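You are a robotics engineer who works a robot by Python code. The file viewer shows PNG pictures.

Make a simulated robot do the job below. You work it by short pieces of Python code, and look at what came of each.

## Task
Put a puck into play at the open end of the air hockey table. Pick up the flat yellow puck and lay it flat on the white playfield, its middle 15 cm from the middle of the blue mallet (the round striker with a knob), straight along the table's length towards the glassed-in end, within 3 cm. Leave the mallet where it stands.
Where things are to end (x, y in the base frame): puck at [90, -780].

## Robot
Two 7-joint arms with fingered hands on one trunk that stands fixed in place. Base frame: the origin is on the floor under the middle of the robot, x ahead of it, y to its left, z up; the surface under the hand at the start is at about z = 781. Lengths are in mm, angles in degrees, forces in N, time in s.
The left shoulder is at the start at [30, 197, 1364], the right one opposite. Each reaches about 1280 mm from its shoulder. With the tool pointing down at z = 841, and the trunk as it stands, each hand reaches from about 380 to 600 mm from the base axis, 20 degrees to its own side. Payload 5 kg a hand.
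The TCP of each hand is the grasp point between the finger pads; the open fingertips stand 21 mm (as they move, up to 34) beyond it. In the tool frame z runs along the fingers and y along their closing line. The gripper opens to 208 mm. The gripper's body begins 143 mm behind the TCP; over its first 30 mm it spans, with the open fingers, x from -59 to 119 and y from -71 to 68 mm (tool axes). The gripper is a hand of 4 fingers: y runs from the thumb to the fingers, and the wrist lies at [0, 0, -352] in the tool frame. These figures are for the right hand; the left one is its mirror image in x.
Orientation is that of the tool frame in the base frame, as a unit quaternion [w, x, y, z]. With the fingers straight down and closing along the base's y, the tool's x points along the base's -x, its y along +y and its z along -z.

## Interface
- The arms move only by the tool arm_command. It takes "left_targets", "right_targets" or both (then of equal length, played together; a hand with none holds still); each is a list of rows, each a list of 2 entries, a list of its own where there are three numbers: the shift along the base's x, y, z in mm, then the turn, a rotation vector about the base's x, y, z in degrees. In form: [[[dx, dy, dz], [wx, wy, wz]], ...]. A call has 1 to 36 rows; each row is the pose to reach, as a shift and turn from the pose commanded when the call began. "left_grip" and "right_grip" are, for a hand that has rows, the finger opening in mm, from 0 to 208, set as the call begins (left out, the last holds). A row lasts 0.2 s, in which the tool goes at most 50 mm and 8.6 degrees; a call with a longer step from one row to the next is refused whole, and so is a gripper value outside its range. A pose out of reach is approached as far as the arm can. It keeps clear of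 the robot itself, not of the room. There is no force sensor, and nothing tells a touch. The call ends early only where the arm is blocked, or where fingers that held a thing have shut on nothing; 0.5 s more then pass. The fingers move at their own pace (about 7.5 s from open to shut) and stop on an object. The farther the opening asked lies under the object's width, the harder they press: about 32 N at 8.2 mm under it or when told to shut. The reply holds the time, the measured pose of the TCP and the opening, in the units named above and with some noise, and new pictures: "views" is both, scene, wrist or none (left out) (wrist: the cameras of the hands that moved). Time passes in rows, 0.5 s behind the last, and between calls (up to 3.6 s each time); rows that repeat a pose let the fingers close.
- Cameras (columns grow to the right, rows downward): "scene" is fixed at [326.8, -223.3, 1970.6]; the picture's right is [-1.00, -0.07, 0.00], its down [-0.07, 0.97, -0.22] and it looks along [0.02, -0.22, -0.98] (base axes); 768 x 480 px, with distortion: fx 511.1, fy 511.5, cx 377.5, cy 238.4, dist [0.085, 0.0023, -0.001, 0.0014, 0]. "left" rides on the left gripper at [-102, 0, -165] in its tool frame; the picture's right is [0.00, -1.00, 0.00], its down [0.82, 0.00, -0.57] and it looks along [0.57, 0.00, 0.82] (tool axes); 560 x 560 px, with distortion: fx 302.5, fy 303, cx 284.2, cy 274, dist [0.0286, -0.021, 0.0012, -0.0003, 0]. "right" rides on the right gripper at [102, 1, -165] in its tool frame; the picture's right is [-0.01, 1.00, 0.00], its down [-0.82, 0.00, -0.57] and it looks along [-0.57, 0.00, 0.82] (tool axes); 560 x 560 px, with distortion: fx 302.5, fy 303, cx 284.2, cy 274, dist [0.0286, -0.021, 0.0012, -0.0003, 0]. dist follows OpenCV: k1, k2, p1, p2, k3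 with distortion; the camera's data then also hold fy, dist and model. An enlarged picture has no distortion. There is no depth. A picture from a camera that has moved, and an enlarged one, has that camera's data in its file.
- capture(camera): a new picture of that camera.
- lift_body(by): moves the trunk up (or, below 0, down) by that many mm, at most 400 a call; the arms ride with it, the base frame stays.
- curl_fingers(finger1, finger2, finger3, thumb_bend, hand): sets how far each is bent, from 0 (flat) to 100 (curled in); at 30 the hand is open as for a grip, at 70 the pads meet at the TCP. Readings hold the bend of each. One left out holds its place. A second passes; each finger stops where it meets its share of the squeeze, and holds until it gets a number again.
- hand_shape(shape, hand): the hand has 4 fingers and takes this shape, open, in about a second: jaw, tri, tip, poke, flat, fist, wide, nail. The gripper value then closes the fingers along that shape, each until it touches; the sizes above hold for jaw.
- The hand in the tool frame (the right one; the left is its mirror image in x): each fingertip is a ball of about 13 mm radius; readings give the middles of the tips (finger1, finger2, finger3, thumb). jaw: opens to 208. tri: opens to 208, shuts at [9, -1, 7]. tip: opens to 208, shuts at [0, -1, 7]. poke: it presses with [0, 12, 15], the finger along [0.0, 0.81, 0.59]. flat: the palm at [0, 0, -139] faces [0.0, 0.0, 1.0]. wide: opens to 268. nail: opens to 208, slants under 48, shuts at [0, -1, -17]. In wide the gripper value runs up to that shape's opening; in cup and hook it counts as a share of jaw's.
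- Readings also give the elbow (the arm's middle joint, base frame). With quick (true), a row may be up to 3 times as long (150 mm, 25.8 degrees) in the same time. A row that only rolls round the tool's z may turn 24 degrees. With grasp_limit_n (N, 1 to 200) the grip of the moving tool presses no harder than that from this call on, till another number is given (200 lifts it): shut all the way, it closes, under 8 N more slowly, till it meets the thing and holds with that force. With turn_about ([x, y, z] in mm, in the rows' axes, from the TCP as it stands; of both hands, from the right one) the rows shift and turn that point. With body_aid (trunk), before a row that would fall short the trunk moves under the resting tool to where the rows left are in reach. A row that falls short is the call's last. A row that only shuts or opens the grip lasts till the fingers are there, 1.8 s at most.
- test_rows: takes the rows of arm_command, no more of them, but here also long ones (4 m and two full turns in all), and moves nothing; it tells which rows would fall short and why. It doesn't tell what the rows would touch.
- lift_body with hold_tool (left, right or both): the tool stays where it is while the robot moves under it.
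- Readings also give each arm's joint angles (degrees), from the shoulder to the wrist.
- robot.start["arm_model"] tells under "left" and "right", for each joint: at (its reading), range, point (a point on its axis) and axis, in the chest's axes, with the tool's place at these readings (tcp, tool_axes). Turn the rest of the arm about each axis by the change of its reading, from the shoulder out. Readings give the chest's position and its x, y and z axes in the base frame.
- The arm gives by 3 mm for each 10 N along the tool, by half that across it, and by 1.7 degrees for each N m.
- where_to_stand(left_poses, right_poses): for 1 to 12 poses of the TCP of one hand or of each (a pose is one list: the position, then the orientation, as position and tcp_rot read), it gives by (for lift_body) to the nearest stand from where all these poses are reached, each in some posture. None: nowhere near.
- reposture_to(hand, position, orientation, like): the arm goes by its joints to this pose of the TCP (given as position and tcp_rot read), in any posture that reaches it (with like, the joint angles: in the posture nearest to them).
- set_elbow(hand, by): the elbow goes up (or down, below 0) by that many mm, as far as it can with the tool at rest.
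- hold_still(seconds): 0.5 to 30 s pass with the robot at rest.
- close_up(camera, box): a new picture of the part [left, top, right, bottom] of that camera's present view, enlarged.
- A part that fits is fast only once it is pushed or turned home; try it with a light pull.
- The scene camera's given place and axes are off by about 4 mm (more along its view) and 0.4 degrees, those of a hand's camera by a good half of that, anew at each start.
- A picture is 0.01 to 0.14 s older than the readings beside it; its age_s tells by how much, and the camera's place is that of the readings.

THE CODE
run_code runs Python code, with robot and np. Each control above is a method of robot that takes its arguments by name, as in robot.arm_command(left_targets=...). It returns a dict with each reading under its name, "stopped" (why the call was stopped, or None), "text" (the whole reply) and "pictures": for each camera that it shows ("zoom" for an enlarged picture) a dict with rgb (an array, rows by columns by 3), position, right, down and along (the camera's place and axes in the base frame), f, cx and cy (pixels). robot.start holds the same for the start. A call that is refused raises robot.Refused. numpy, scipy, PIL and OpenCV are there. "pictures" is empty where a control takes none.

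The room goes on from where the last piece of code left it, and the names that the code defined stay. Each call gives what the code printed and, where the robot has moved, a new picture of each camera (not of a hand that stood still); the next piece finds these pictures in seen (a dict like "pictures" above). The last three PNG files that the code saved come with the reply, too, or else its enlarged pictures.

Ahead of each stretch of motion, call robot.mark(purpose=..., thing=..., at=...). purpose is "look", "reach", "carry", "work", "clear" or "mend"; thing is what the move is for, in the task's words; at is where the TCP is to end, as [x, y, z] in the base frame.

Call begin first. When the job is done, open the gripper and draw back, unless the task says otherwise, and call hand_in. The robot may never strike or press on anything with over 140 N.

Request:
begin()

```text
The code runs in /workdir/runs/start0.
time_s: 0.0
left_position: [647.6, -84.4, 1022.0]
left_tcp_rot: [0.0, 0.001, 1.0, -0.001]
left_grip_width: 208.2
left_shape: jaw
left_bend: [30.0, 30.0, 30.0, 30.0]
left_fingertips: [[-36.3, 117.4, 8.0], [-0.1, 118.0, 7.7], [36.8, 116.9, 7.8], [0.1, -120.0, 6.2]]
left_joint angles: [-32.8, 51.6, -12.8, 97.3, -12.6, 40.8, 124.2]
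left_elbow: [371.9, 90.1, 1687.1]
right_position: [423.0, -546.4, 1023.4]
right_tcp_rot: [-0.001, 0.0, 1.0, 0.002]
right_grip_width: 207.7
right_shape: jaw
right_bend: [30.0, 30.0, 30.0, 30.0]
right_fingertips: [[37.1, 116.3, 8.5], [-0.1, 115.7, 8.9], [-37.1, 116.4, 8.3], [0.4, -118.6, 5.6]]
right_joint angles: [38.2, 17.5, -1.3, 122.2, -30.3, 30.7, -104.6]
right_elbow: [174.1, -456.0, 1742.4]
trunk travel left (down, up): [-216.0, 274.0]
chest position: [4.6, -3.2, 1363.0]
chest axes: [[1.0, -0.0002, -0.0034], [0.0002, 1.0, 0.0022], [0.0034, -0.0022, 1.0]]
at 0 s; pictures: scene, right, left
```

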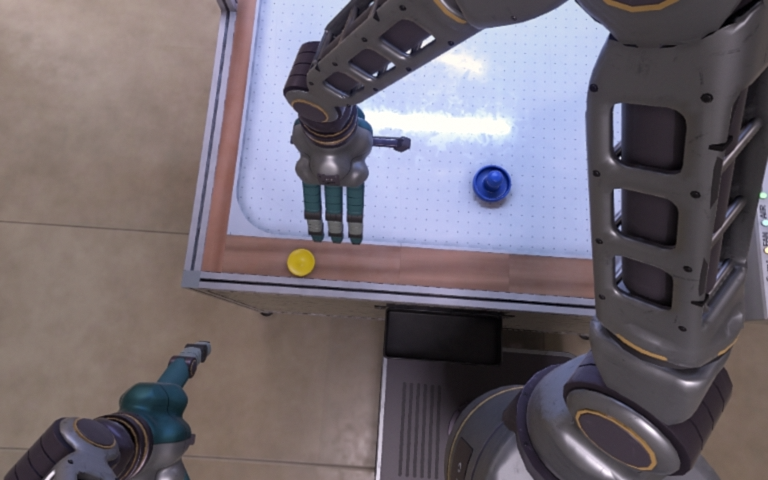

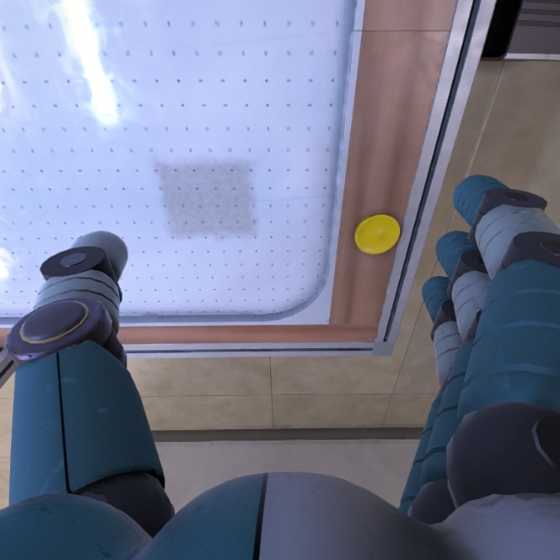

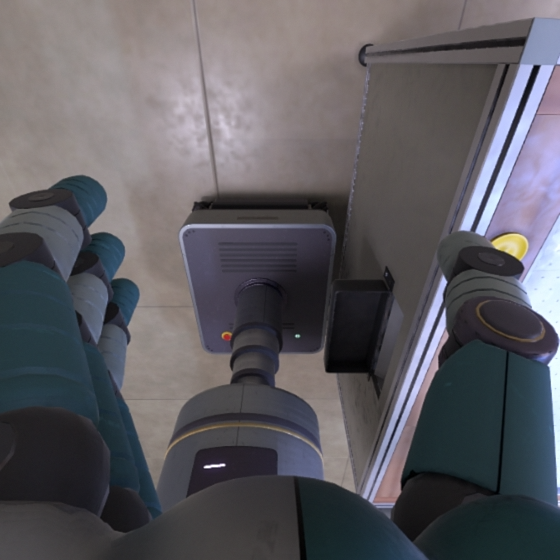

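```python
import numpy as np, cv2, json
from PIL import Image
S=robot.start
print(S.keys())
print(S['arm_model'])
for k,p in S['pictures'].items():
    print(k,{a:b for a,b in p.items() if a!='rgb'})
z1=robot.close_up(camera='scene',box=[260,230,340,290])
z2=robot.close_up(camera='right',box=[330,190,430,290])
z3=robot.close_up(camera='scene',box=[452,150,532,220])
for z in (z1,z2,z3):
    print({a:b for a,b in z['pictures']['zoom'].items() if a!='rgb'}, z['pictures']['zoom']['rgb'].shape)
```

```text
dict_keys(['stopped', 'text', 'time_s', 'left_position', 'left_tcp_rot', 'left_grip_width', 'left_shape', 'left_bend', 'left_fingertips', 'left_joint angles', 'left_elbow', 'right_position', 'right_tcp_rot', 'right_grip_width', 'right_shape', 'right_bend', 'right_fingertips', 'right_joint angles', 'right_elbow', 'trunk travel left (down, up)', 'chest position', 'chest axes', 'pictures', 'arm_model'])
{'left': {'at': [-32.84, 51.57, -12.84, 97.25, -12.63, 40.77, 124.24], 'range': [[-129.0, 129.0], [-84.0, 118.0], [-147.0, 147.0], [2.0, 147.0], [-164.0, 164.0], [-115.0, 115.0], [-172.0, 172.0]], 'point': [[26.0, 138.5, -165.7], [25.4, 199.9, 1.4], [119.5, 173.5, 106.5], [366.3, 94.7, 323.0], [474.7, 32.3, 244.3], [638.1, -78.9, 18.2], [638.5, -79.1, -51.8]], 'axis': [[-0.0032, 0.345, 0.9386], [0.5433, 0.7886, -0.288], [-0.6557, 0.1843, -0.7322], [0.4132, 0.8993, -0.1436], [-0.5442, 0.3703, 0.7528], [0.5628, 0.8266, 0.0003], [-0.0059, 0.0036, 1.0]], 'slides': [False, False, False, False, False, False, False], 'tcp': [640.2, -80.2, -334.0], 'tool_axes': [[-1.0, 0.0003, -0.0059], [0.0003, 1.0, -0.0036], [0.0059, -0.0036, -1.0]]}, 'right': {'at': [38.23, 17.48, -1.35, 122.19, -30.27, 30.69, -104.56], 'range': [[-129.0, 129.0], [-84.0, 118.0], [-147.0, 147.0], [2.0, 147.0], [-164.0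, 164.0], [-115.0, 115.0], [-172.0, 172.0]], 'point': [[26.0, -133.2, -165.1], [25.4, -193.8, 2.2], [58.9, -265.6, 122.0], [168.6, -453.2, 380.3], [264.5, -500.7, 278.5], [414.3, -540.2, 21.3], [414.7, -540.4, -48.7]], 'axis': [[0.0032, 0.3408, -0.9401], [0.618, 0.7385, 0.2698], [0.2331, -0.4998, 0.8342], [0.6354, 0.7276, 0.2584], [0.4988, -0.1314, -0.8567], [0.2517, 0.9678, -0.0019], [0.0057, -0.0034, -1.0]], 'slides': [False, False, False, False, False, False, False], 'tcp': [416.3, -541.4, -330.9], 'tool_axes': [[-1.0, 0.0002, -0.0057], [0.0002, 1.0, -0.0034], [0.0057, -0.0034, -1.0]]}}
scene {'position': array([ 326.8, -223.3, 1970.6]), 'right': array([-0.9976, -0.0695,  0.    ]), 'down': array([-0.0678,  0.9735, -0.2186]), 'along': array([ 0.0152, -0.2181, -0.9758]), 'f': 511.1, 'cx': 377.5, 'cy': 238.4, 'fy': 511.5, 'dist': array([ 0.085 ,  0.0023, -0.001 ,  0.0014,  0.    ]), 'model': 'radial', 'age_s': 0.065}
right {'position': array([ 321.9, -542.8, 1189.2]), 'right': array([0.0047, 1.    , 0.0016]), 'down': array([ 0.8213, -0.0048,  0.5704]), 'along': array([ 0.5705, -0.0013, -0.8213]), 'f': 302.5, 'cx': 284.2, 'cy': 274.0, 'fy': 303.0, 'dist': array([ 0.0286, -0.021 ,  0.0012, -0.0003,  0.    ]), 'model': 'radial', 'age_s': 0.032}
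left {'position': array([ 747.9,  -84.3, 1186. ]), 'right': array([ 0.0045, -1.    , -0.    ]), 'down': array([-0.8205, -0.0037,  0.5717]), 'along': array([-0.5717, -0.0025, -0.8206]), 'f': 302.5, 'cx': 284.2, 'cy': 274.0, 'fy': 303.0, 'dist': array([ 0.0286, -0.021 ,  0.0012, -0.0003,  0.    ]), 'model': 'radial', 'age_s': 0.043}
{'position': array([ 326.8, -223.3, 1970.6]), 'right': array([-0.9976, -0.0695,  0.    ]), 'down': array([-0.0678,  0.9735, -0.2186]), 'along': array([ 0.0152, -0.2181, -0.9758]), 'f': 4095.9, 'cx': 1003.1, 'cy': 67.3, 'age_s': 0.065} (480, 768, 3)
{'position': array([ 321.9, -542.8, 1189.2]), 'right': array([0.0047, 1.    , 0.0016]), 'down': array([ 0.8213, -0.0048,  0.5704]), 'along': array([ 0.5705, -0.0013, -0.8213]), 'f': 1699.8, 'cx': -256.3, 'cy': 470.4, 'age_s': 0.032} (560, 560, 3)
{'position': array([ 326.8, -223.3, 1970.6]), 'right': array([-0.9976, -0.0695,  0.    ]), 'down': array([-0.0678,  0.9735, -0.2186]), 'along': array([ 0.0152, -0.2181, -0.9758]), 'f': 3518.2, 'cx': -398.1, 'cy': 604.9, 'age_s': 0.065} (480, 768, 3)
at 0 s; pictures: 002_zoom.png, 003_zoom.png, 004_zoom.png
```

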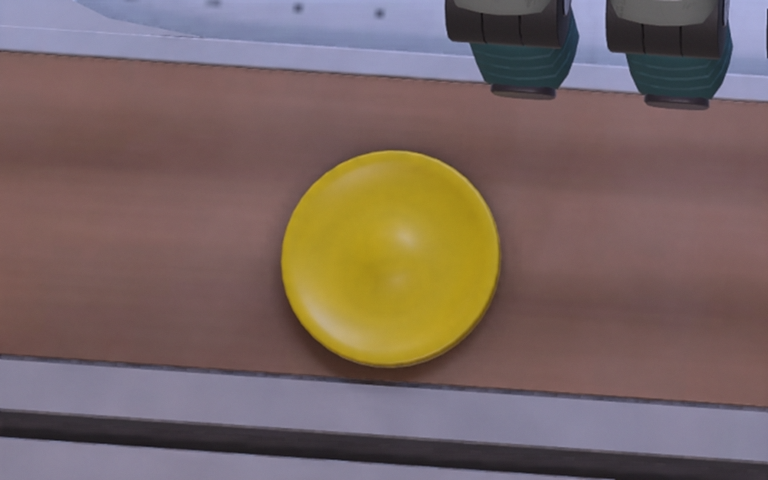

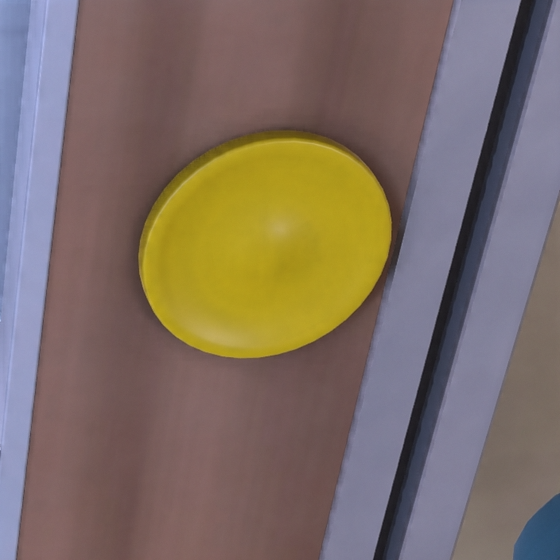

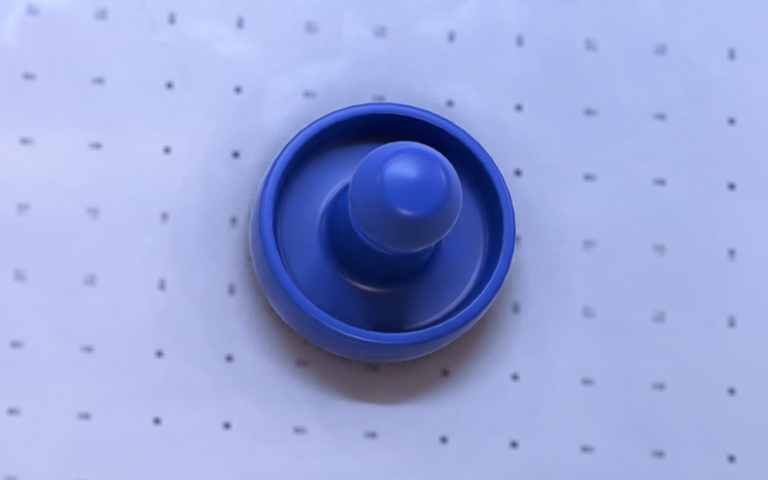

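```python
def ray(p,u,v):
    if 'dist' in p:
        K=np.array([[p['f'],0,p['cx']],[0,p.get('fy',p['f']),p['cy']],[0,0,1]])
        x,y=cv2.undistortPoints(np.array([[[u,v]]],float),K,np.array(p['dist'])).ravel()
    else:
        x=(u-p['cx'])/p['f']; y=(v-p['cy'])/p['f']
    d=np.array(p['along'])+x*np.array(p['right'])+y*np.array(p['down'])
    return np.array(p['position'],float), d/np.linalg.norm(d)
def onz(p,u,v,z):
    o,d=ray(p,u,v); return o+d*(z-o[2])/d[2]
def tri(rs):
    A=np.zeros((3,3));b=np.zeros(3)
    for o,d in rs:
        M=np.eye(3)-np.outer(d,d);A+=M;b+=M@o
    X=np.linalg.solve(A,b)
    return X,[np.linalg.norm((np.eye(3)-np.outer(d,d))@(X-o)) for o,d in rs]
def proj(p,X):
    X=np.atleast_2d(X)-p['position']
    c=np.stack([X@p['right'],X@p['down'],X@p['along']],1)
    K=np.array([[p['f'],0,p['cx']],[0,p.get('fy',p['f']),p['cy']],[0,0,1]])
    return cv2.projectPoints(c,np.zeros(3),np.zeros(3),K,np.array(p.get('dist',np.zeros(5)),float))[0].reshape(-1,2)
Z1,Z2,Z3=[z['pictures']['zoom'] for z in (z1,z2,z3)]
def ymask(p):
    h=cv2.cvtColor(np.ascontiguousarray(p['rgb']),cv2.COLOR_RGB2HSV)
    m=((h[...,0]>18)&(h[...,0]<40)&(h[...,1]>140)&(h[...,2]>70)).astype(np.uint8)
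    cs,_=cv2.findContours(m,cv2.RETR_EXTERNAL,cv2.CHAIN_APPROX_NONE)
    return max(cs,key=cv2.contourArea).reshape(-1,2)
c1,c2=ymask(Z1),ymask(Z2)
e1,e2=cv2.fitEllipse(c1),cv2.fitEllipse(c2)
print(e1,e2)
X,r=tri([ray(Z1,*e1[0]),ray(Z2,*e2[0])]);print(X,r)
for p,c in((Z1,c1),(Z2,c2)):
  for z in (790,800,810,820):
    P=np.array([onz(p,u,v,z) for u,v in c])
    print(z,cv2.fitEllipse(P[:,:2].astype(np.float32)))
print('mallet',onz(Z3,387,222,781+20), onz(Z3,378,240,781))
z4=robot.close_up(camera='left',box=[470,205,560,295])
z5=robot.close_up(camera='right',box=[280,250,420,390])
z6=robot.close_up(camera='scene',box=[170,190,330,300])
```

```text
((389.9564514160156, 258.3028259277344), (213.7765350341797, 219.3280029296875), 63.30226135253906) ((264.4539794921875, 244.2295684814453), (217.19773864746094, 259.898193359375), 63.6280632019043)
[ 516.53415641 -414.09699434  811.80721464] [np.float64(0.09150586080517999), np.float64(0.09150586080515204)]
790 ((520.0418701171875, -417.8169250488281), (63.364620208740234, 64.14116668701172), 51.220176696777344)
800 ((518.4050903320312, -416.1693115234375), (62.827903747558594, 63.597877502441406), 51.22014617919922)
810 ((516.7682495117188, -414.5216979980469), (62.29119110107422, 63.05458068847656), 51.220008850097656)
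820 ((515.1314697265625, -412.8741149902344), (61.75447463989258, 62.51129150390625), 51.220252990722656)
790 ((529.2696533203125, -406.66387939453125), (64.66143035888672, 66.95951080322266), 125.81083679199219)
800 ((524.0750122070312, -410.0740966796875), (63.04165267944336, 65.28216552734375), 125.810791015625)
810 ((518.88037109375, -413.48431396484375), (61.421875, 63.60482406616211), 125.8108139038086)
820 ((513.6857299804688, -416.89453125), (59.802101135253906, 61.927486419677734), 125.8108139038086)
mallet [  81.03964026 -640.4687879   801.        ] [  79.88267723 -640.66614888  781.        ]
at 0 s; pictures: 005_zoom.png, 006_zoom.png, 007_zoom.png
```

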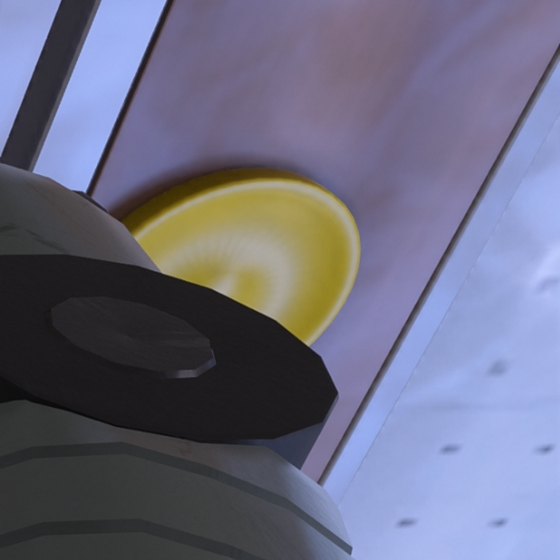

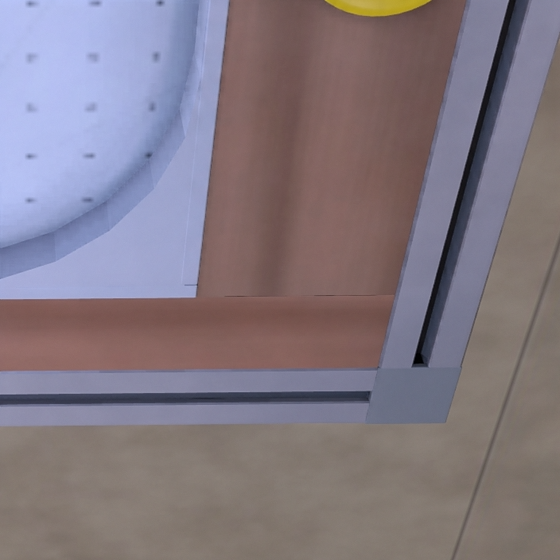

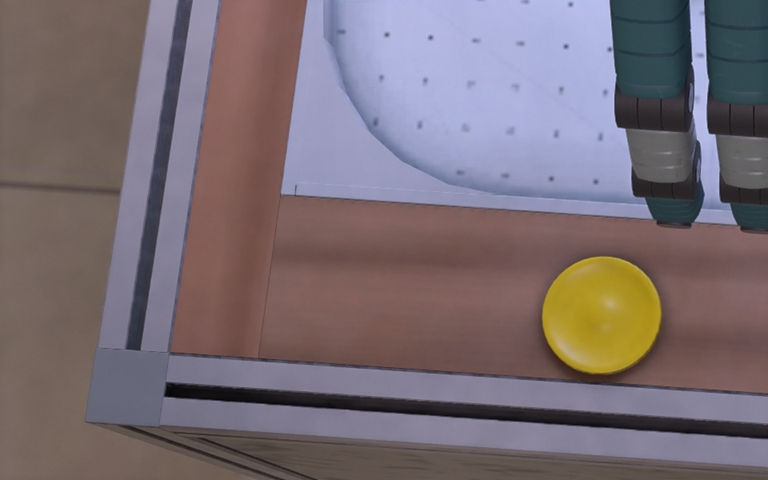

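```python
Z4,Z5,Z6=[z['pictures']['zoom'] for z in (z4,z5,z6)]
for n,a,b in [('white corner',(196,297),(281,194)),('inner corner',(379,368),(170,353)),('outer',(447,423),(86,421)),('cap1',(460,367),(160,426)),('cap2',(367,423),(97,348)),('woodjoint',(394,294),(259,357))]:
    X,r=tri([ray(Z5,*a),ray(Z6,*b)]);print(n,X.round(1),np.round(r,1))
sc=S['pictures']['scene']; rc=S['pictures']['right']; lc=S['pictures']['left']
for uv in [(281,194),(640,219)]: print('white edge',onz(Z6,*uv,808))
for uv in [(170,353),(767,390)]: print('alu edge',onz(Z6,*uv,808))
for uv in [(170,353),(217,0)]: print('alu edge long',onz(Z6,*uv,808))
for uv in [(0,355),(767,407),(0,51),(767,102)]: print('Z1',onz(Z1,*uv,808))
for uv in [(454,0),(320,559),(78,0),(20,559)]: print('Z2',onz(Z2,*uv,808))
for uv in [(172,0),(92,190),(559,50),(315,482)]: print('Z4',onz(Z4,*uv,808))
# ortho views
def ortho(p,z,x0,x1,y0,y1,s):
    xs=np.arange(x1,x0,-s);ys=np.arange(y0,y1,s)
    XX,YY=np.meshgrid(xs,ys)
    uv=proj(p,np.stack([XX.ravel(),YY.ravel(),np.full(XX.size,z)],1)).reshape(XX.shape+(2,)).astype(np.float32)
    return cv2.remap(np.ascontiguousarray(p['rgb']),uv[...,0],uv[...,1],cv2.INTER_CUBIC)
Image.fromarray(ortho(sc,781,-300,850,-1100,-300,1)).save('o1.png')
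z7=robot.close_up(camera='scene',box=[380,0,640,240])
Z7=z7['pictures']['zoom']
Image.fromarray(Z7['rgb']).save('o2.png')
print(proj(sc,[90,-780,781]),proj(Z7,[90,-780,781]))
```

```text
white corner [ 694.  -467.3  807.4] [1.2 1.2]
inner corner [ 742.3 -378.9  803.9] [0.7 0.7]
outer [ 781.1 -340.   803.3] [0.9 0.9]
cap1 [ 742.8 -340.8  802.5] [0.1 0.1]
cap2 [ 780.9 -378.5  803.5] [1.2 1.2]
woodjoint [ 695.1 -380.1  804.5] [0.5 0.5]
white edge [ 694.52784487 -468.17785154  808.        ]
white edge [ 501.88739927 -467.89115674  808.        ]
alu edge [ 741.29778446 -378.89516884  808.        ]
alu edge [ 426.49899685 -381.1945208   808.        ]
alu edge long [ 741.29778446 -378.89516884  808.        ]
alu edge long [ 743.78068779 -573.50214229  808.        ]
Z1 [ 625.61937995 -378.95338742  808.        ]
Z1 [ 405.26531608 -379.28540512  808.        ]
Z1 [ 636.5931022  -467.70599768  808.        ]
Z1 [ 412.57557028 -468.08758283  808.        ]
Z2 [ 456.37563948 -379.99300886  808.        ]
Z2 [ 618.22513728 -380.16179419  808.        ]
Z2 [ 455.92213249 -466.19736963  808.        ]
Z2 [ 617.71978814 -465.24166954  808.        ]
Z4 [ 595.79413642 -363.61397412  808.        ]
Z4 [ 551.17914306 -363.82980252  808.        ]
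Z4 [ 584.97420007 -450.60364864  808.        ]
Z4 [ 470.6270346  -449.84400028  808.        ]
[[488.4068941  131.08691989]] [[344.18700585 259.81116085]]
at 0 s; pictures: o1.png, o2.png
```

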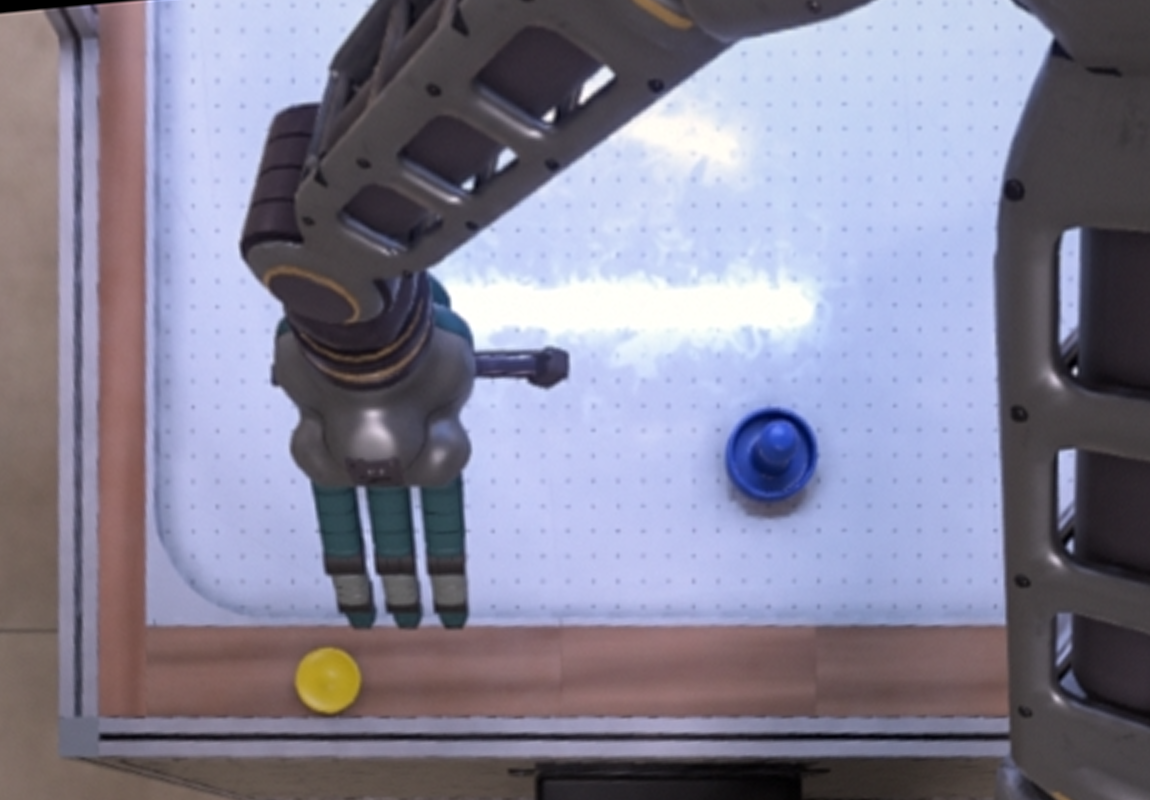

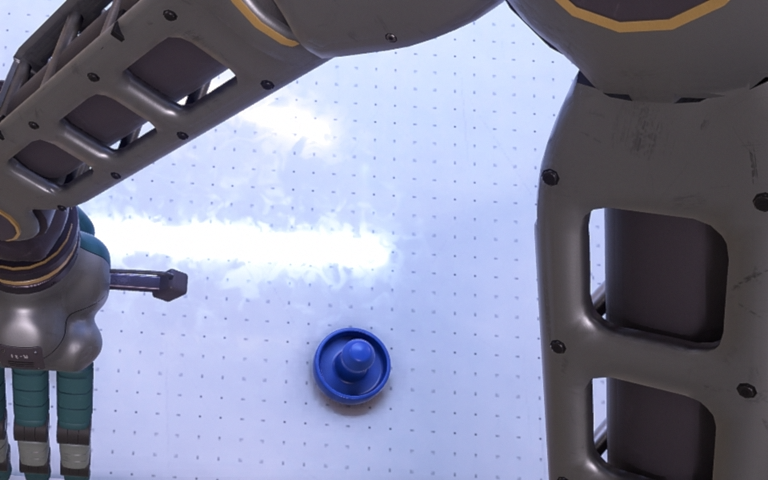

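```python
h5=[(150,155),(90,156),(31,156),(31,200),(90,200),(152,107),(90,107),(31,107),(156,57),(92,57),(32,58)]
h6=[(375,121),(420,124),(465,127),(380,78),(427,80),(473,83),(342,31),(387,34),(431,37),(461,172),(507,175),(552,178),(597,181)]
print(np.array([onz(Z5,*h,781) for h in h5]).round(1)[:,:2].tolist())
print(np.array([onz(Z6,*h,781) for h in h6]).round(1)[:,:2].tolist())
za=robot.close_up(camera='scene',box=[160,325,240,395])
zb=robot.close_up(camera='right',box=[410,160,560,310])
zc=robot.close_up(camera='left',box=[440,0,560,120])
```

```text
[[635.9, -487.2], [636.3, -512.6], [636.1, -537.6], [660.2, -537.5], [660.4, -511.9], [611.0, -487.8], [610.8, -513.3], [610.7, -537.6], [586.5, -487.6], [586.3, -513.3], [586.7, -537.3]]
[[656.9, -518.4], [632.0, -518.5], [607.1, -518.5], [657.2, -543.1], [631.2, -543.7], [605.6, -543.8], [681.7, -568.6], [656.5, -568.6], [631.9, -568.5], [606.4, -493.0], [581.0, -493.1], [556.3, -493.1], [531.5, -493.1]]
at 0 s; pictures: 009_zoom.png, 010_zoom.png, 011_zoom.png
```

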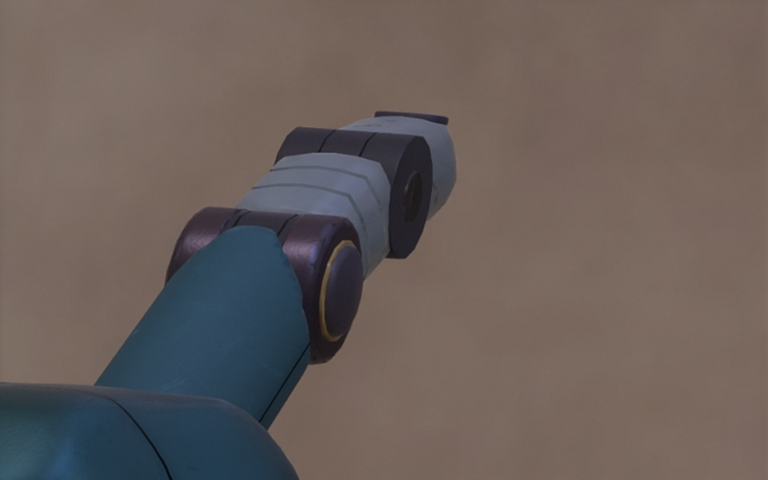

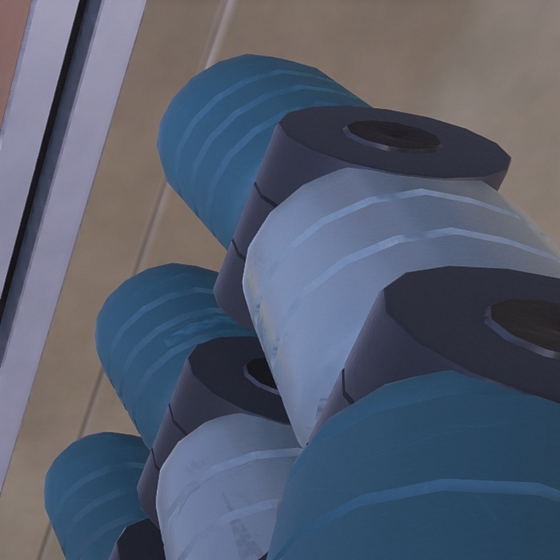

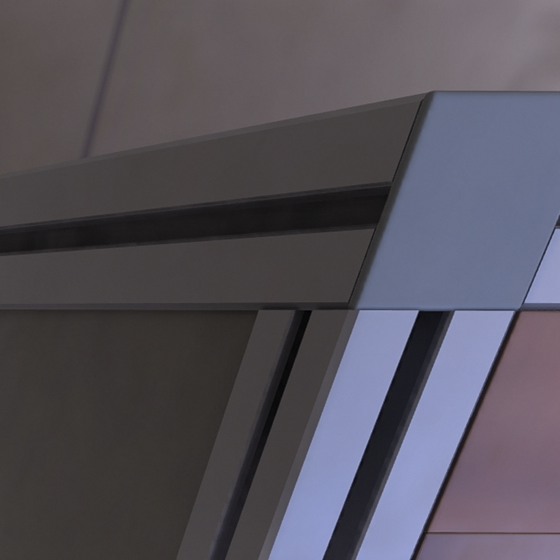

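```python
Zc=zc['pictures']['zoom']
off=np.array([4.3,5.5,0])
def sh(p): 
    q=dict(p);q['position']=p['position']+off;return q
for n,a,b,c in [('white corner',(196,297),(281,194),None),('inner corner',(379,368),(170,353),(520,309)),('outer',(447,423),(86,421),(431,92)),('cap1',(460,367),(160,426),(354,308)),('cap2',(367,423),(97,348),None),('woodjoint',(394,294),(259,357),(428,532))]:
    X,r=tri([ray(Z5,*a),ray(sh(Z6),*b)]);print(n,'R+S',X.round(1),np.round(r,1))
    if c:
        X,r=tri([ray(Z5,*a),ray(Zc,*c)]);print(n,'R+L',X.round(1),np.round(r,1))
print(tri([ray(sh(Z1),*e1[0]),ray(Z2,*e2[0])]))
from scipy.optimize import least_squares
th=np.linspace(0,2*np.pi,120,endpoint=False)
def sil(p,x,y,z0,r,h):
    P=np.concatenate([np.stack([x+r*np.cos(th),y+r*np.sin(th),np.full_like(th,z)],1) for z in (z0,z0+h)])
    return cv2.convexHull(proj(p,P).astype(np.float32))
def res(q,obs):
    out=[]
    for p,c in obs:
        H=sil(p,*q)
        out+= [cv2.pointPolygonTest(H,(float(u),float(v)),True) for u,v in c[::5]]
    return np.array(out)
s=least_squares(res,[524,-410,794,32,6],args=([(sh(Z1),c1),(Z2,c2)],),diff_step=1e-4,loss='soft_l1')
print(s.x,np.std(s.fun))
p0=np.array(S['right_position'])
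print(robot.test_rows(right_targets=[[list(np.array([524,-410,880])-p0),[0,0,-90]],[list(np.array([524,-410,800])-p0),[0,0,-90]],[list(np.array([524,-410,900])-p0),[0,0,-90]],[list(np.array([250,-740,900])-p0),[0,0,-90]],[list(np.array([86,-784,880])-p0),[0,0,-90]],[list(np.array([86,-784,785])-p0),[0,0,-90]]])['text'])
```

```text
white corner R+S [ 701.8 -464.7  798.4] [0. 0.]
inner corner R+S [ 749.9 -375.1  796.2] [0.1 0.1]
inner corner R+L [ 748.9 -374.1  795.5] [1.8 1.8]
outer R+S [ 788.7 -335.9  796.3] [0.1 0.1]
outer R+L [ 788.4 -334.4  794.7] [1.8 1.8]
cap1 R+S [ 750.3 -336.6  795.1] [0.6 0.6]
cap1 R+L [ 749.2 -335.5  794.3] [2.2 2.2]
cap2 R+S [ 788.7 -374.7  796.2] [0.2 0.2]
woodjoint R+S [ 702.5 -376.2  796.3] [0.2 0.2]
woodjoint R+L [ 701.5 -375.   795.3] [1.9 1.9]
(array([ 522.52366731, -410.34232019,  800.52984568]), [np.float64(0.09531794272033882), np.float64(0.09531794272027608)])
[ 522.81229638 -410.57968829  799.61979864   31.22377748    3.75990704] 1.1421816837270224
every row is in reach
right fingertips at the last pose, as now bent (base frame): [[201.0, -746.0, 779.0], [201.0, -783.0, 779.0], [201.0, -820.0, 779.0], [-34.0, -783.0, 782.0]]
at 0 s; pictures: scene
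```

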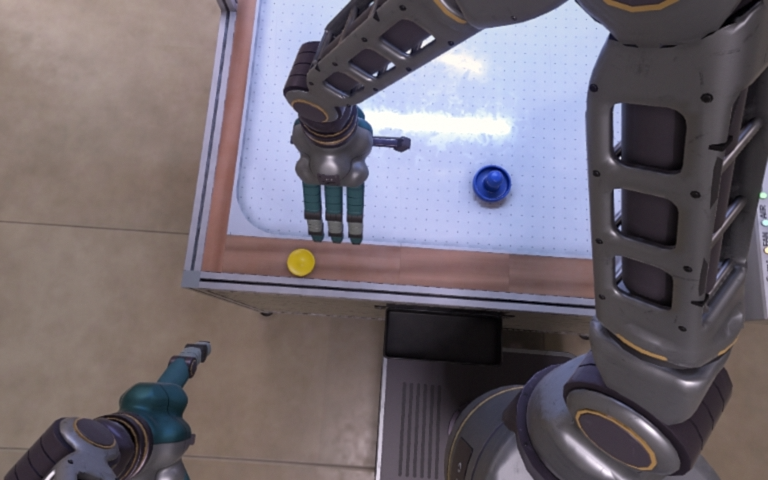

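```python
from scipy.spatial.transform import Rotation as R
def Rq(q): return R.from_quat([q[1],q[2],q[3],q[0]])
def show(r):
    print({k:r[k] for k in r if k.startswith('right') or k in('stopped','time_s','chest position')})
    T=np.array(r['right_position'])+Rq(r['right_tcp_rot']).apply(np.array(r['right_fingertips']))
    print('tips base',T.round(1).tolist())
def ss(t): return t*t*(3-2*t)
goal=np.array([523.5,-410,850.])
robot.mark(purpose='reach',thing='yellow puck',at=[523.5,-410,815])
r=robot.hand_shape(shape='nail',hand='right');show(r)
n=22
rows=[[list((goal-p0)*ss(i/n)),[0,0,-90*ss(i/n)]] for i in range(1,n+1)]
r=robot.arm_command(right_targets=rows,right_grip=75,views='both');show(r)
cmd=goal.copy()
```

```text
{'stopped': None, 'time_s': 0.9, 'right_position': [423.1, -546.4, 1023.4], 'right_tcp_rot': [-0.001, 0.0, 1.0, 0.003], 'right_grip_width': 207.7, 'right_shape': 'nail', 'right_bend': [1.0, 30.0, 1.0, 22.0], 'right_fingertips': [[36.8, 161.9, -17.9], [-0.1, 115.7, 8.9], [-37.1, 162.0, -17.4], [0.6, -120.2, 6.2]], 'right_joint angles': [38.4, 17.5, -1.2, 122.1, -30.1, 30.8, -104.8], 'right_elbow': [173.8, -457.9, 1740.4], 'chest position': [4.6, -3.2, 1363.0]}
tips base [[386.3, -384.6, 1042.3], [423.2, -430.6, 1015.2], [460.2, -384.5, 1041.7], [422.5, -666.6, 1016.5]]
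{'stopped': None, 'time_s': 6.6, 'right_position': [523.0, -410.0, 853.1], 'right_tcp_rot': [0.0, 0.706, 0.708, 0.001], 'right_grip_width': 75.1, 'right_shape': 'nail', 'right_bend': [0.0, 56.0, 0.0, 56.0], 'right_fingertips': [[37.8, 164.2, -20.0], [-0.5, 50.4, 7.2], [-36.5, 163.6, -20.2], [-0.2, -52.2, 5.5]], 'right_joint angles': [7.6, 45.0, -24.1, 117.2, -6.1, 11.8, -18.0], 'right_elbow': [391.9, -365.6, 1634.1], "right joints allow a turn about the tool's z of": [260.0, -210.0], 'chest position': [4.2, -1.8, 1363.1]}
tips base [[687.1, -371.8, 873.4], [573.4, -410.3, 846.0], [686.7, -446.1, 873.5], [470.8, -410.3, 847.5]]
at 7 s; pictures: scene, right
```

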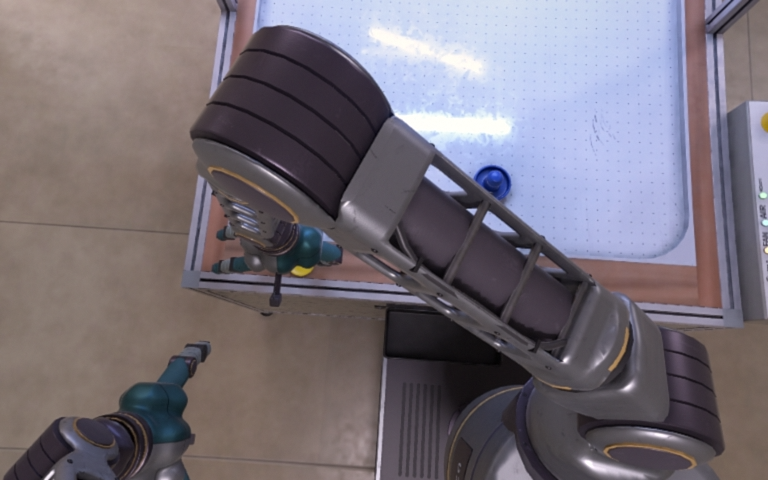

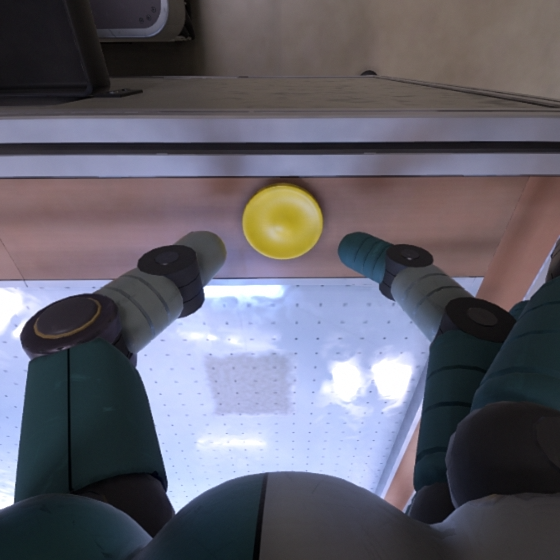

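```python
zd=robot.close_up(camera='right',box=[170,120,400,350]);Zd=zd['pictures']['zoom']
c3=ymask(Zd);e3=cv2.fitEllipse(c3);print(e3)
print({a:b for a,b in Zd.items() if a!='rgb'})
for z in (797,800,803):
    P=np.array([onz(Zd,u,v,z) for u,v in c3]);print(z,cv2.fitEllipse(P[:,:2].astype(np.float32)))
s=least_squares(res,[524,-410,795,32,6],args=([(Zd,c3),(Z2,c2)],),diff_step=1e-3,loss='soft_l1')
print(s.x,np.std(s.fun))
ze=robot.close_up(camera='left',box=[460,170,560,270]);Ze=ze['pictures']['zoom']
zf=robot.close_up(camera='right',box=[235,172,331,268]);Zf=zf['pictures']['zoom']
show(zf) if 'right_position' in zf else print(zf.keys())
```

```text
((274.6111145019531, 243.751953125), (180.807861328125, 193.64511108398438), 96.6567611694336)
{'position': array([ 522.6, -307.7, 1019. ]), 'right': array([ 1.    , -0.0037,  0.0015]), 'down': array([-0.0039, -0.8228,  0.5683]), 'along': array([-0.0009, -0.5683, -0.8228]), 'f': 739.2, 'cx': 277.9, 'cy': 374.5, 'age_s': 0.03}
797 ((521.5081787109375, -411.7594909667969), (62.95893859863281, 64.26660919189453), 19.86759376525879)
800 ((521.5228881835938, -410.353271484375), (62.1081428527832, 63.39814758300781), 19.867666244506836)
803 ((521.5376586914062, -408.94708251953125), (61.257347106933594, 62.5296745300293), 19.867700576782227)
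[ 523.00424011 -410.47653956  799.12916674   31.13076626    3.95739154] 2.767853396860535
dict_keys(['stopped', 'text', '5.84 times; it has an f, cx and cy of its own', 'pictures'])
at 7 s; pictures: 017_zoom.png, 018_zoom.png, 019_zoom.png
```

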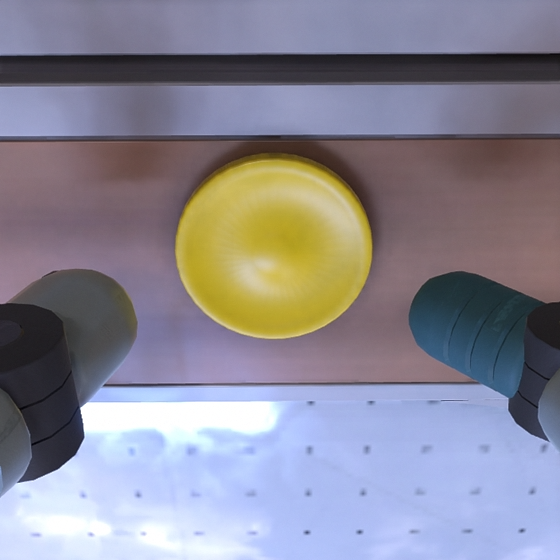

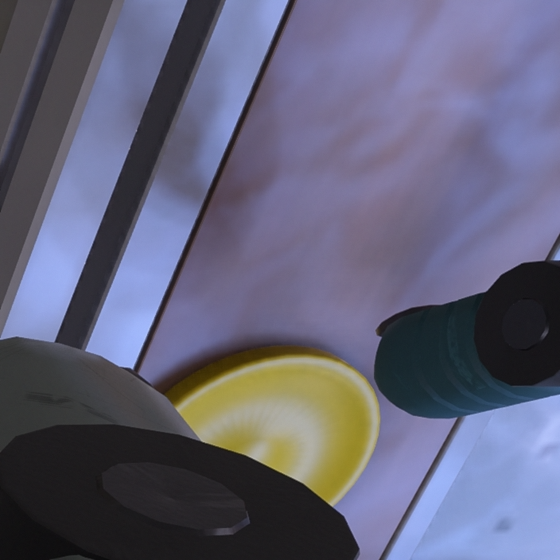

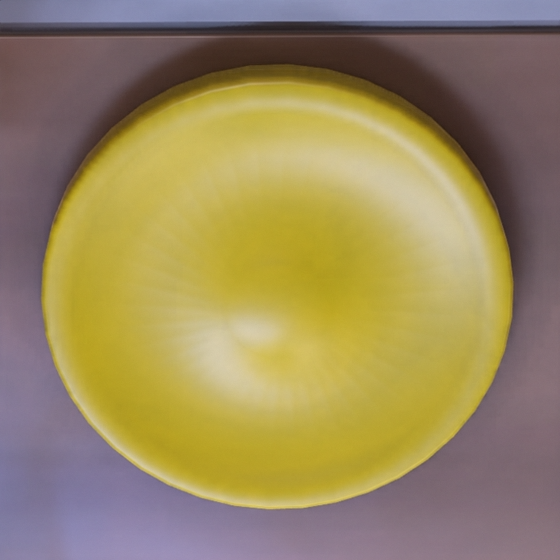

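```python
for z in (793,795.5,798):
    print(z,onz(Zd,280,139,z)[1],onz(Z2,387,280,z)[1],onz(Zd,280,384,z)[1],onz(Z2,49,280,z)[1])
d=np.array([0,0,815.0-853.1])
fr=[0.15,0.42,0.68,0.87,0.96,1.0]
r=robot.arm_command(right_targets=[[list(d*f),[0,0,0]] for f in fr],right_grip=69,views='wrist');show(r)
cmd=cmd+d;print(cmd)
zg=robot.close_up(camera='right',box=[190,160,380,350]);Zg=zg['pictures']['zoom']
zh=robot.close_up(camera='left',box=[460,180,560,280]);Zh=zh['pictures']['zoom']
```

```text
793 -376.6305864981875 -373.6336207067976 -468.1282752877947 -462.72451440750285
795.5 -375.86808001037565 -374.7010511667497 -466.3536262248766 -463.22978627519905
798 -375.1055735225639 -375.76848162670177 -464.5789771619585 -463.73505814289524
{'stopped': None, 'time_s': 7.9, 'right_position': [523.8, -407.6, 819.7], 'right_tcp_rot': [-0.001, 0.708, 0.706, -0.001], 'right_grip_width': 68.9, 'right_shape': 'nail', 'right_bend': [0.0, 57.0, 0.0, 54.0], 'right_fingertips': [[37.9, 161.7, -17.9], [-0.1, 46.3, 4.9], [-37.6, 162.3, -16.8], [-0.4, -50.1, 3.5]], 'right_joint angles': [9.2, 49.0, -23.1, 115.3, -5.9, 9.9, -17.9], 'right_elbow': [409.8, -370.9, 1603.6], "right joints allow a turn about the tool's z of": [260.0, -210.0], 'chest position': [4.2, -1.2, 1362.9]}
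tips base [[685.7, -370.2, 837.1], [570.1, -407.8, 814.7], [686.0, -445.7, 836.0], [473.7, -407.9, 816.3]]
[ 523.5 -410.   811.9]
at 8 s; pictures: scene, right, 021_zoom.png, 022_zoom.png
```

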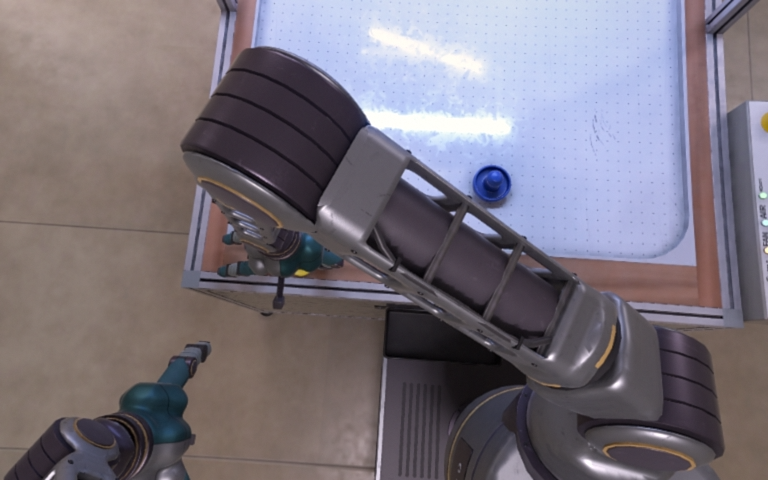

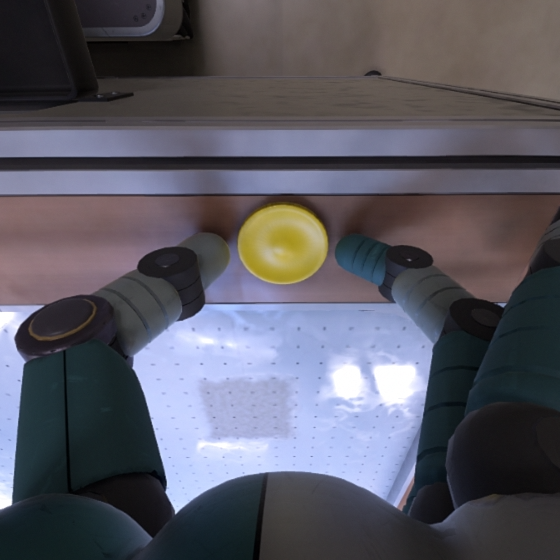

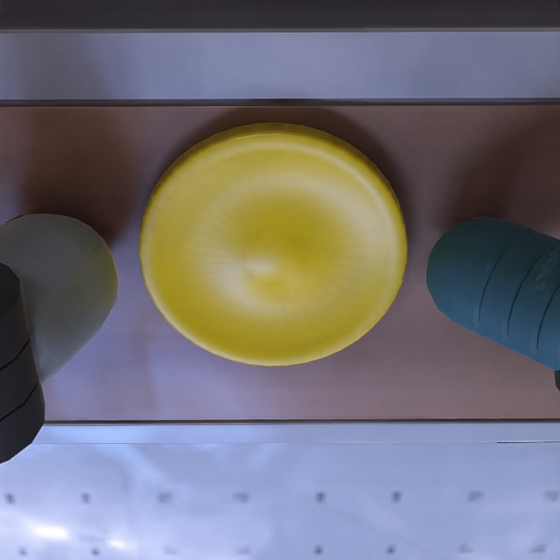

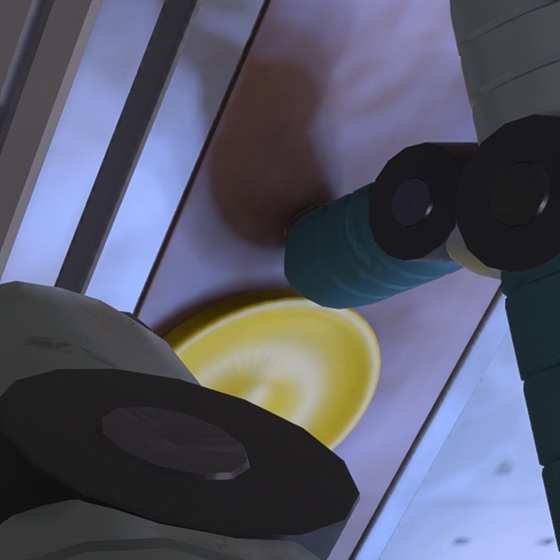

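```python
def ony(p,u,v,y):
    o,d=ray(p,u,v); return o+d*(y-o[1])/d[1]
cp=robot.capture(camera='right');print(cp['text']);Pr=cp['pictures']['right'];print(Pr['position'],Zg['position'],Pr['along'])
y0=-407.8
print('finger DIP',ony(Pr,412,257,y0+14),'PIP',ony(Pr,485,316,y0+16),'tip',[570.1,814.7])
print('thumb DIP',ony(Pr,163,260,y0+15),'PIP',ony(Pr,60,318,y0+18),'tip',[473.7,816.3])
zi=robot.close_up(camera='left',box=[490,195,550,255]);Zi=zi['pictures']['zoom']
print({a:b for a,b in Zi.items() if a!='rgb'})
print('tip in Ze',proj(Ze,[573.4,-410.3,846.0]),'tip in Zh',proj(Zh,[570.1,-407.8,814.7]))
im=Image.fromarray(Ze['rgb']).crop((350,240,560,450)).resize((840,840),Image.BICUBIC)
im=Image.fromarray((255*(np.array(im)/255.)**0.6).astype(np.uint8));im.save('a.png')
im=Image.fromarray(Zh['rgb']).crop((250,120,460,330)).resize((840,840),Image.BICUBIC)
im=Image.fromarray((255*(np.array(im)/255.)**0.6).astype(np.uint8));im.save('b.png')
c4=ymask(Zg)
for z in (797,800,803):
    P=np.array([onz(Zg,u,v,z) for u,v in c4]);print(z,cv2.fitEllipse(P[:,:2].astype(np.float32)))
```

```text
taken
[ 524.9 -305.7  986. ] [ 524.9 -305.7  986. ] [-0.0061 -0.5696 -0.822 ]
finger DIP [ 594.47639084 -393.8         842.41495949] PIP [ 606.89289488 -391.8         892.05985187] tip [570.1, 814.7]
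thumb DIP [ 458.34437157 -392.8         846.90225223] PIP [ 433.98844663 -389.8         895.41431375] tip [473.7, 816.3]
{'position': array([ 747.6,  -84.3, 1186.4]), 'right': array([ 4.3e-03, -1.0e+00, -7.0e-04]), 'down': array([-0.8202, -0.0039,  0.5722]), 'along': array([-0.5722, -0.0019, -0.8202]), 'f': 2845.7, 'cx': -1921.1, 'cy': 738.5, 'age_s': 0.052}
tip in Ze [[477.11375716 356.92144775]] tip in Zh [[368.73085542 251.33748361]]
797 ((519.9359130859375, -418.34466552734375), (47.58637619018555, 53.231414794921875), 64.44666290283203)
800 ((520.0147094726562, -416.55657958984375), (46.83121109008789, 52.38645935058594), 64.44672393798828)
803 ((520.0934448242188, -414.76873779296875), (46.07549285888672, 51.54154586791992), 64.44660949707031)
at 8 s; pictures: a.png, b.png
```

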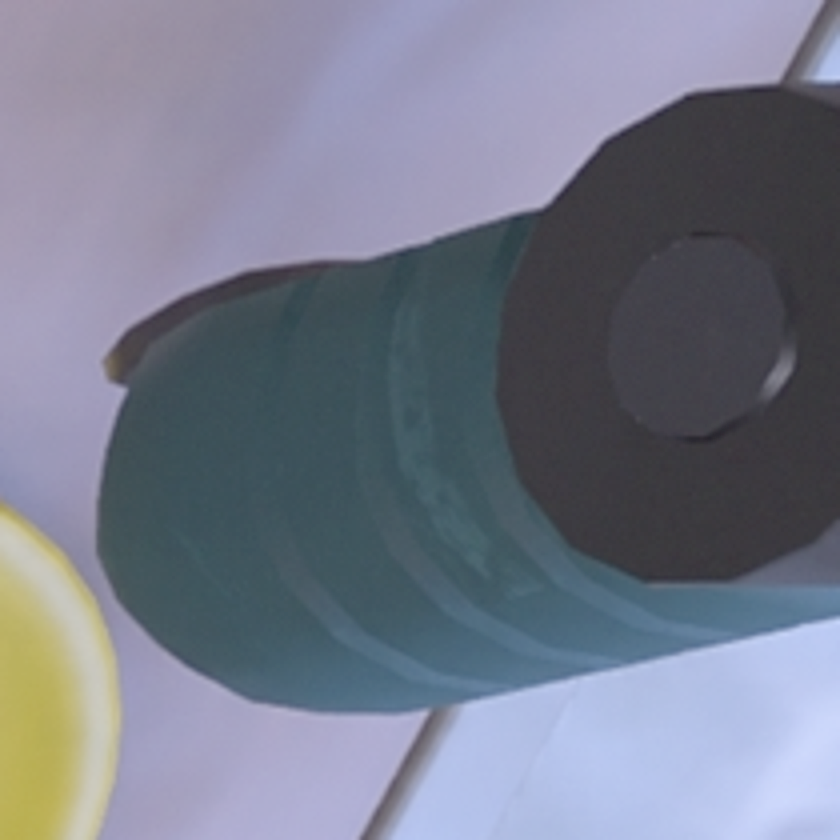

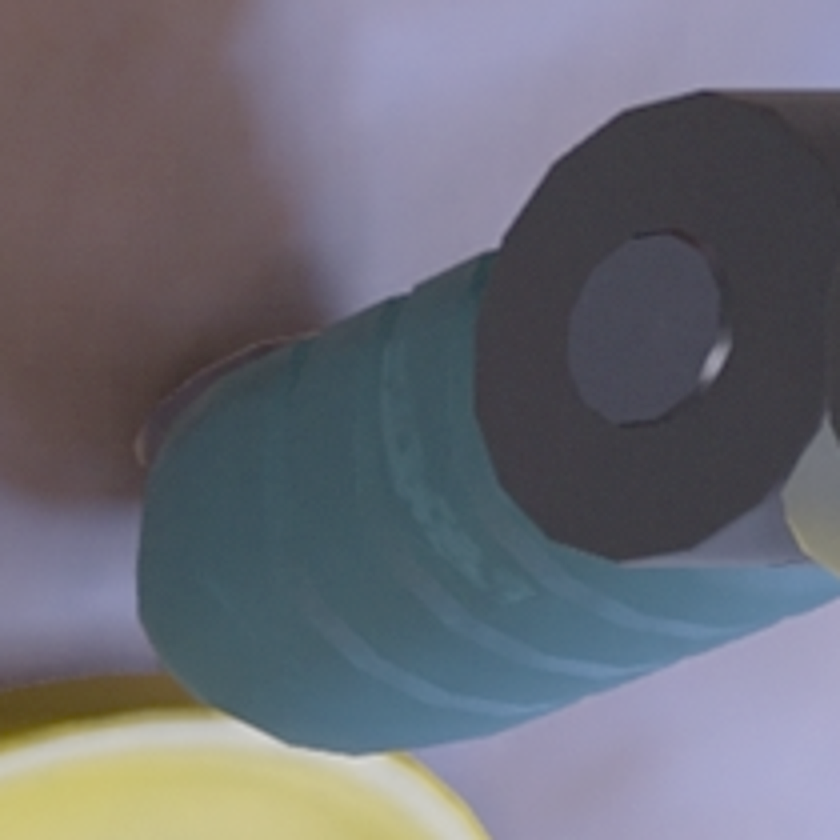

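```python
def ymask(p,smin=70):
    h=cv2.cvtColor(np.ascontiguousarray(p['rgb']),cv2.COLOR_RGB2HSV)
    m=((h[...,0]>17)&(h[...,0]<36)&(h[...,1]>smin)&(h[...,2]>60)).astype(np.uint8)
    cs,_=cv2.findContours(m,cv2.RETR_EXTERNAL,cv2.CHAIN_APPROX_NONE)
    return max(cs,key=cv2.contourArea).reshape(-1,2)
def puck(p,zs=(799,801.5,804)):
    c=ymask(p)
    for z in zs:
        P=np.array([onz(p,u,v,z) for u,v in c]);e=cv2.fitEllipse(P[:,:2].astype(np.float32));print(z,np.round(e[0],1),np.round(e[1],1))
puck(Zg);puck(Zd);puck(Z2)
robot.mark(purpose='reach',thing='yellow puck',at=[523.5,-410,812])
r=robot.arm_command(right_targets=[[[0,0,0],[0,0,0]]],right_grip=52,grasp_limit_n=10,views='wrist');show(r)
zg=robot.close_up(camera='right',box=[190,160,380,350]);Zg2=zg['pictures']['zoom'];puck(Zg2)
zh=robot.close_up(camera='left',box=[460,180,560,280]);Zh2=zh['pictures']['zoom']
```

```text
799 [ 522.6 -411.6] [63.9 65.9]
801.5 [ 522.7 -410.2] [63. 65.]
804 [ 522.7 -408.8] [62.2 64.1]
799 [ 521.2 -411.6] [63.9 65.2]
801.5 [ 521.2 -410.4] [63.1 64.4]
804 [ 521.2 -409.3] [62.4 63.7]
799 [ 524.6 -409.8] [63.5 65.6]
801.5 [ 523.3 -410.7] [63.1 65.2]
804 [ 522.  -411.5] [62.7 64.8]
{'stopped': None, 'time_s': 9.2, 'right_position': [522.9, -407.6, 813.9], 'right_tcp_rot': [-0.001, 0.706, 0.708, 0.002], 'right_grip_width': 53.1, 'right_shape': 'nail', 'right_bend': [2.0, 65.0, 3.0, 49.0], 'right_fingertips': [[36.3, 158.6, -14.9], [0.7, 36.0, -11.9], [-37.3, 157.7, -14.1], [0.2, -41.0, -10.9]], 'right_joint angles': [9.6, 49.4, -22.8, 115.4, -5.9, 9.1, -18.0], 'right_elbow': [409.7, -371.1, 1601.5], "right joints allow a turn about the tool's z of": [260.0, -210.0], 'chest position': [5.1, -2.6, 1362.1]}
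tips base [[681.4, -370.9, 829.2], [558.9, -406.8, 825.9], [680.7, -444.5, 828.1], [481.9, -407.6, 824.7]]
799 [ 520.4 -412.7] [60.5 65.8]
801.5 [ 520.4 -411.2] [59.7 64.9]
804 [ 520.4 -409.7] [58.8 64. ]
at 9 s; pictures: scene, right, 027_zoom.png, 028_zoom.png
```

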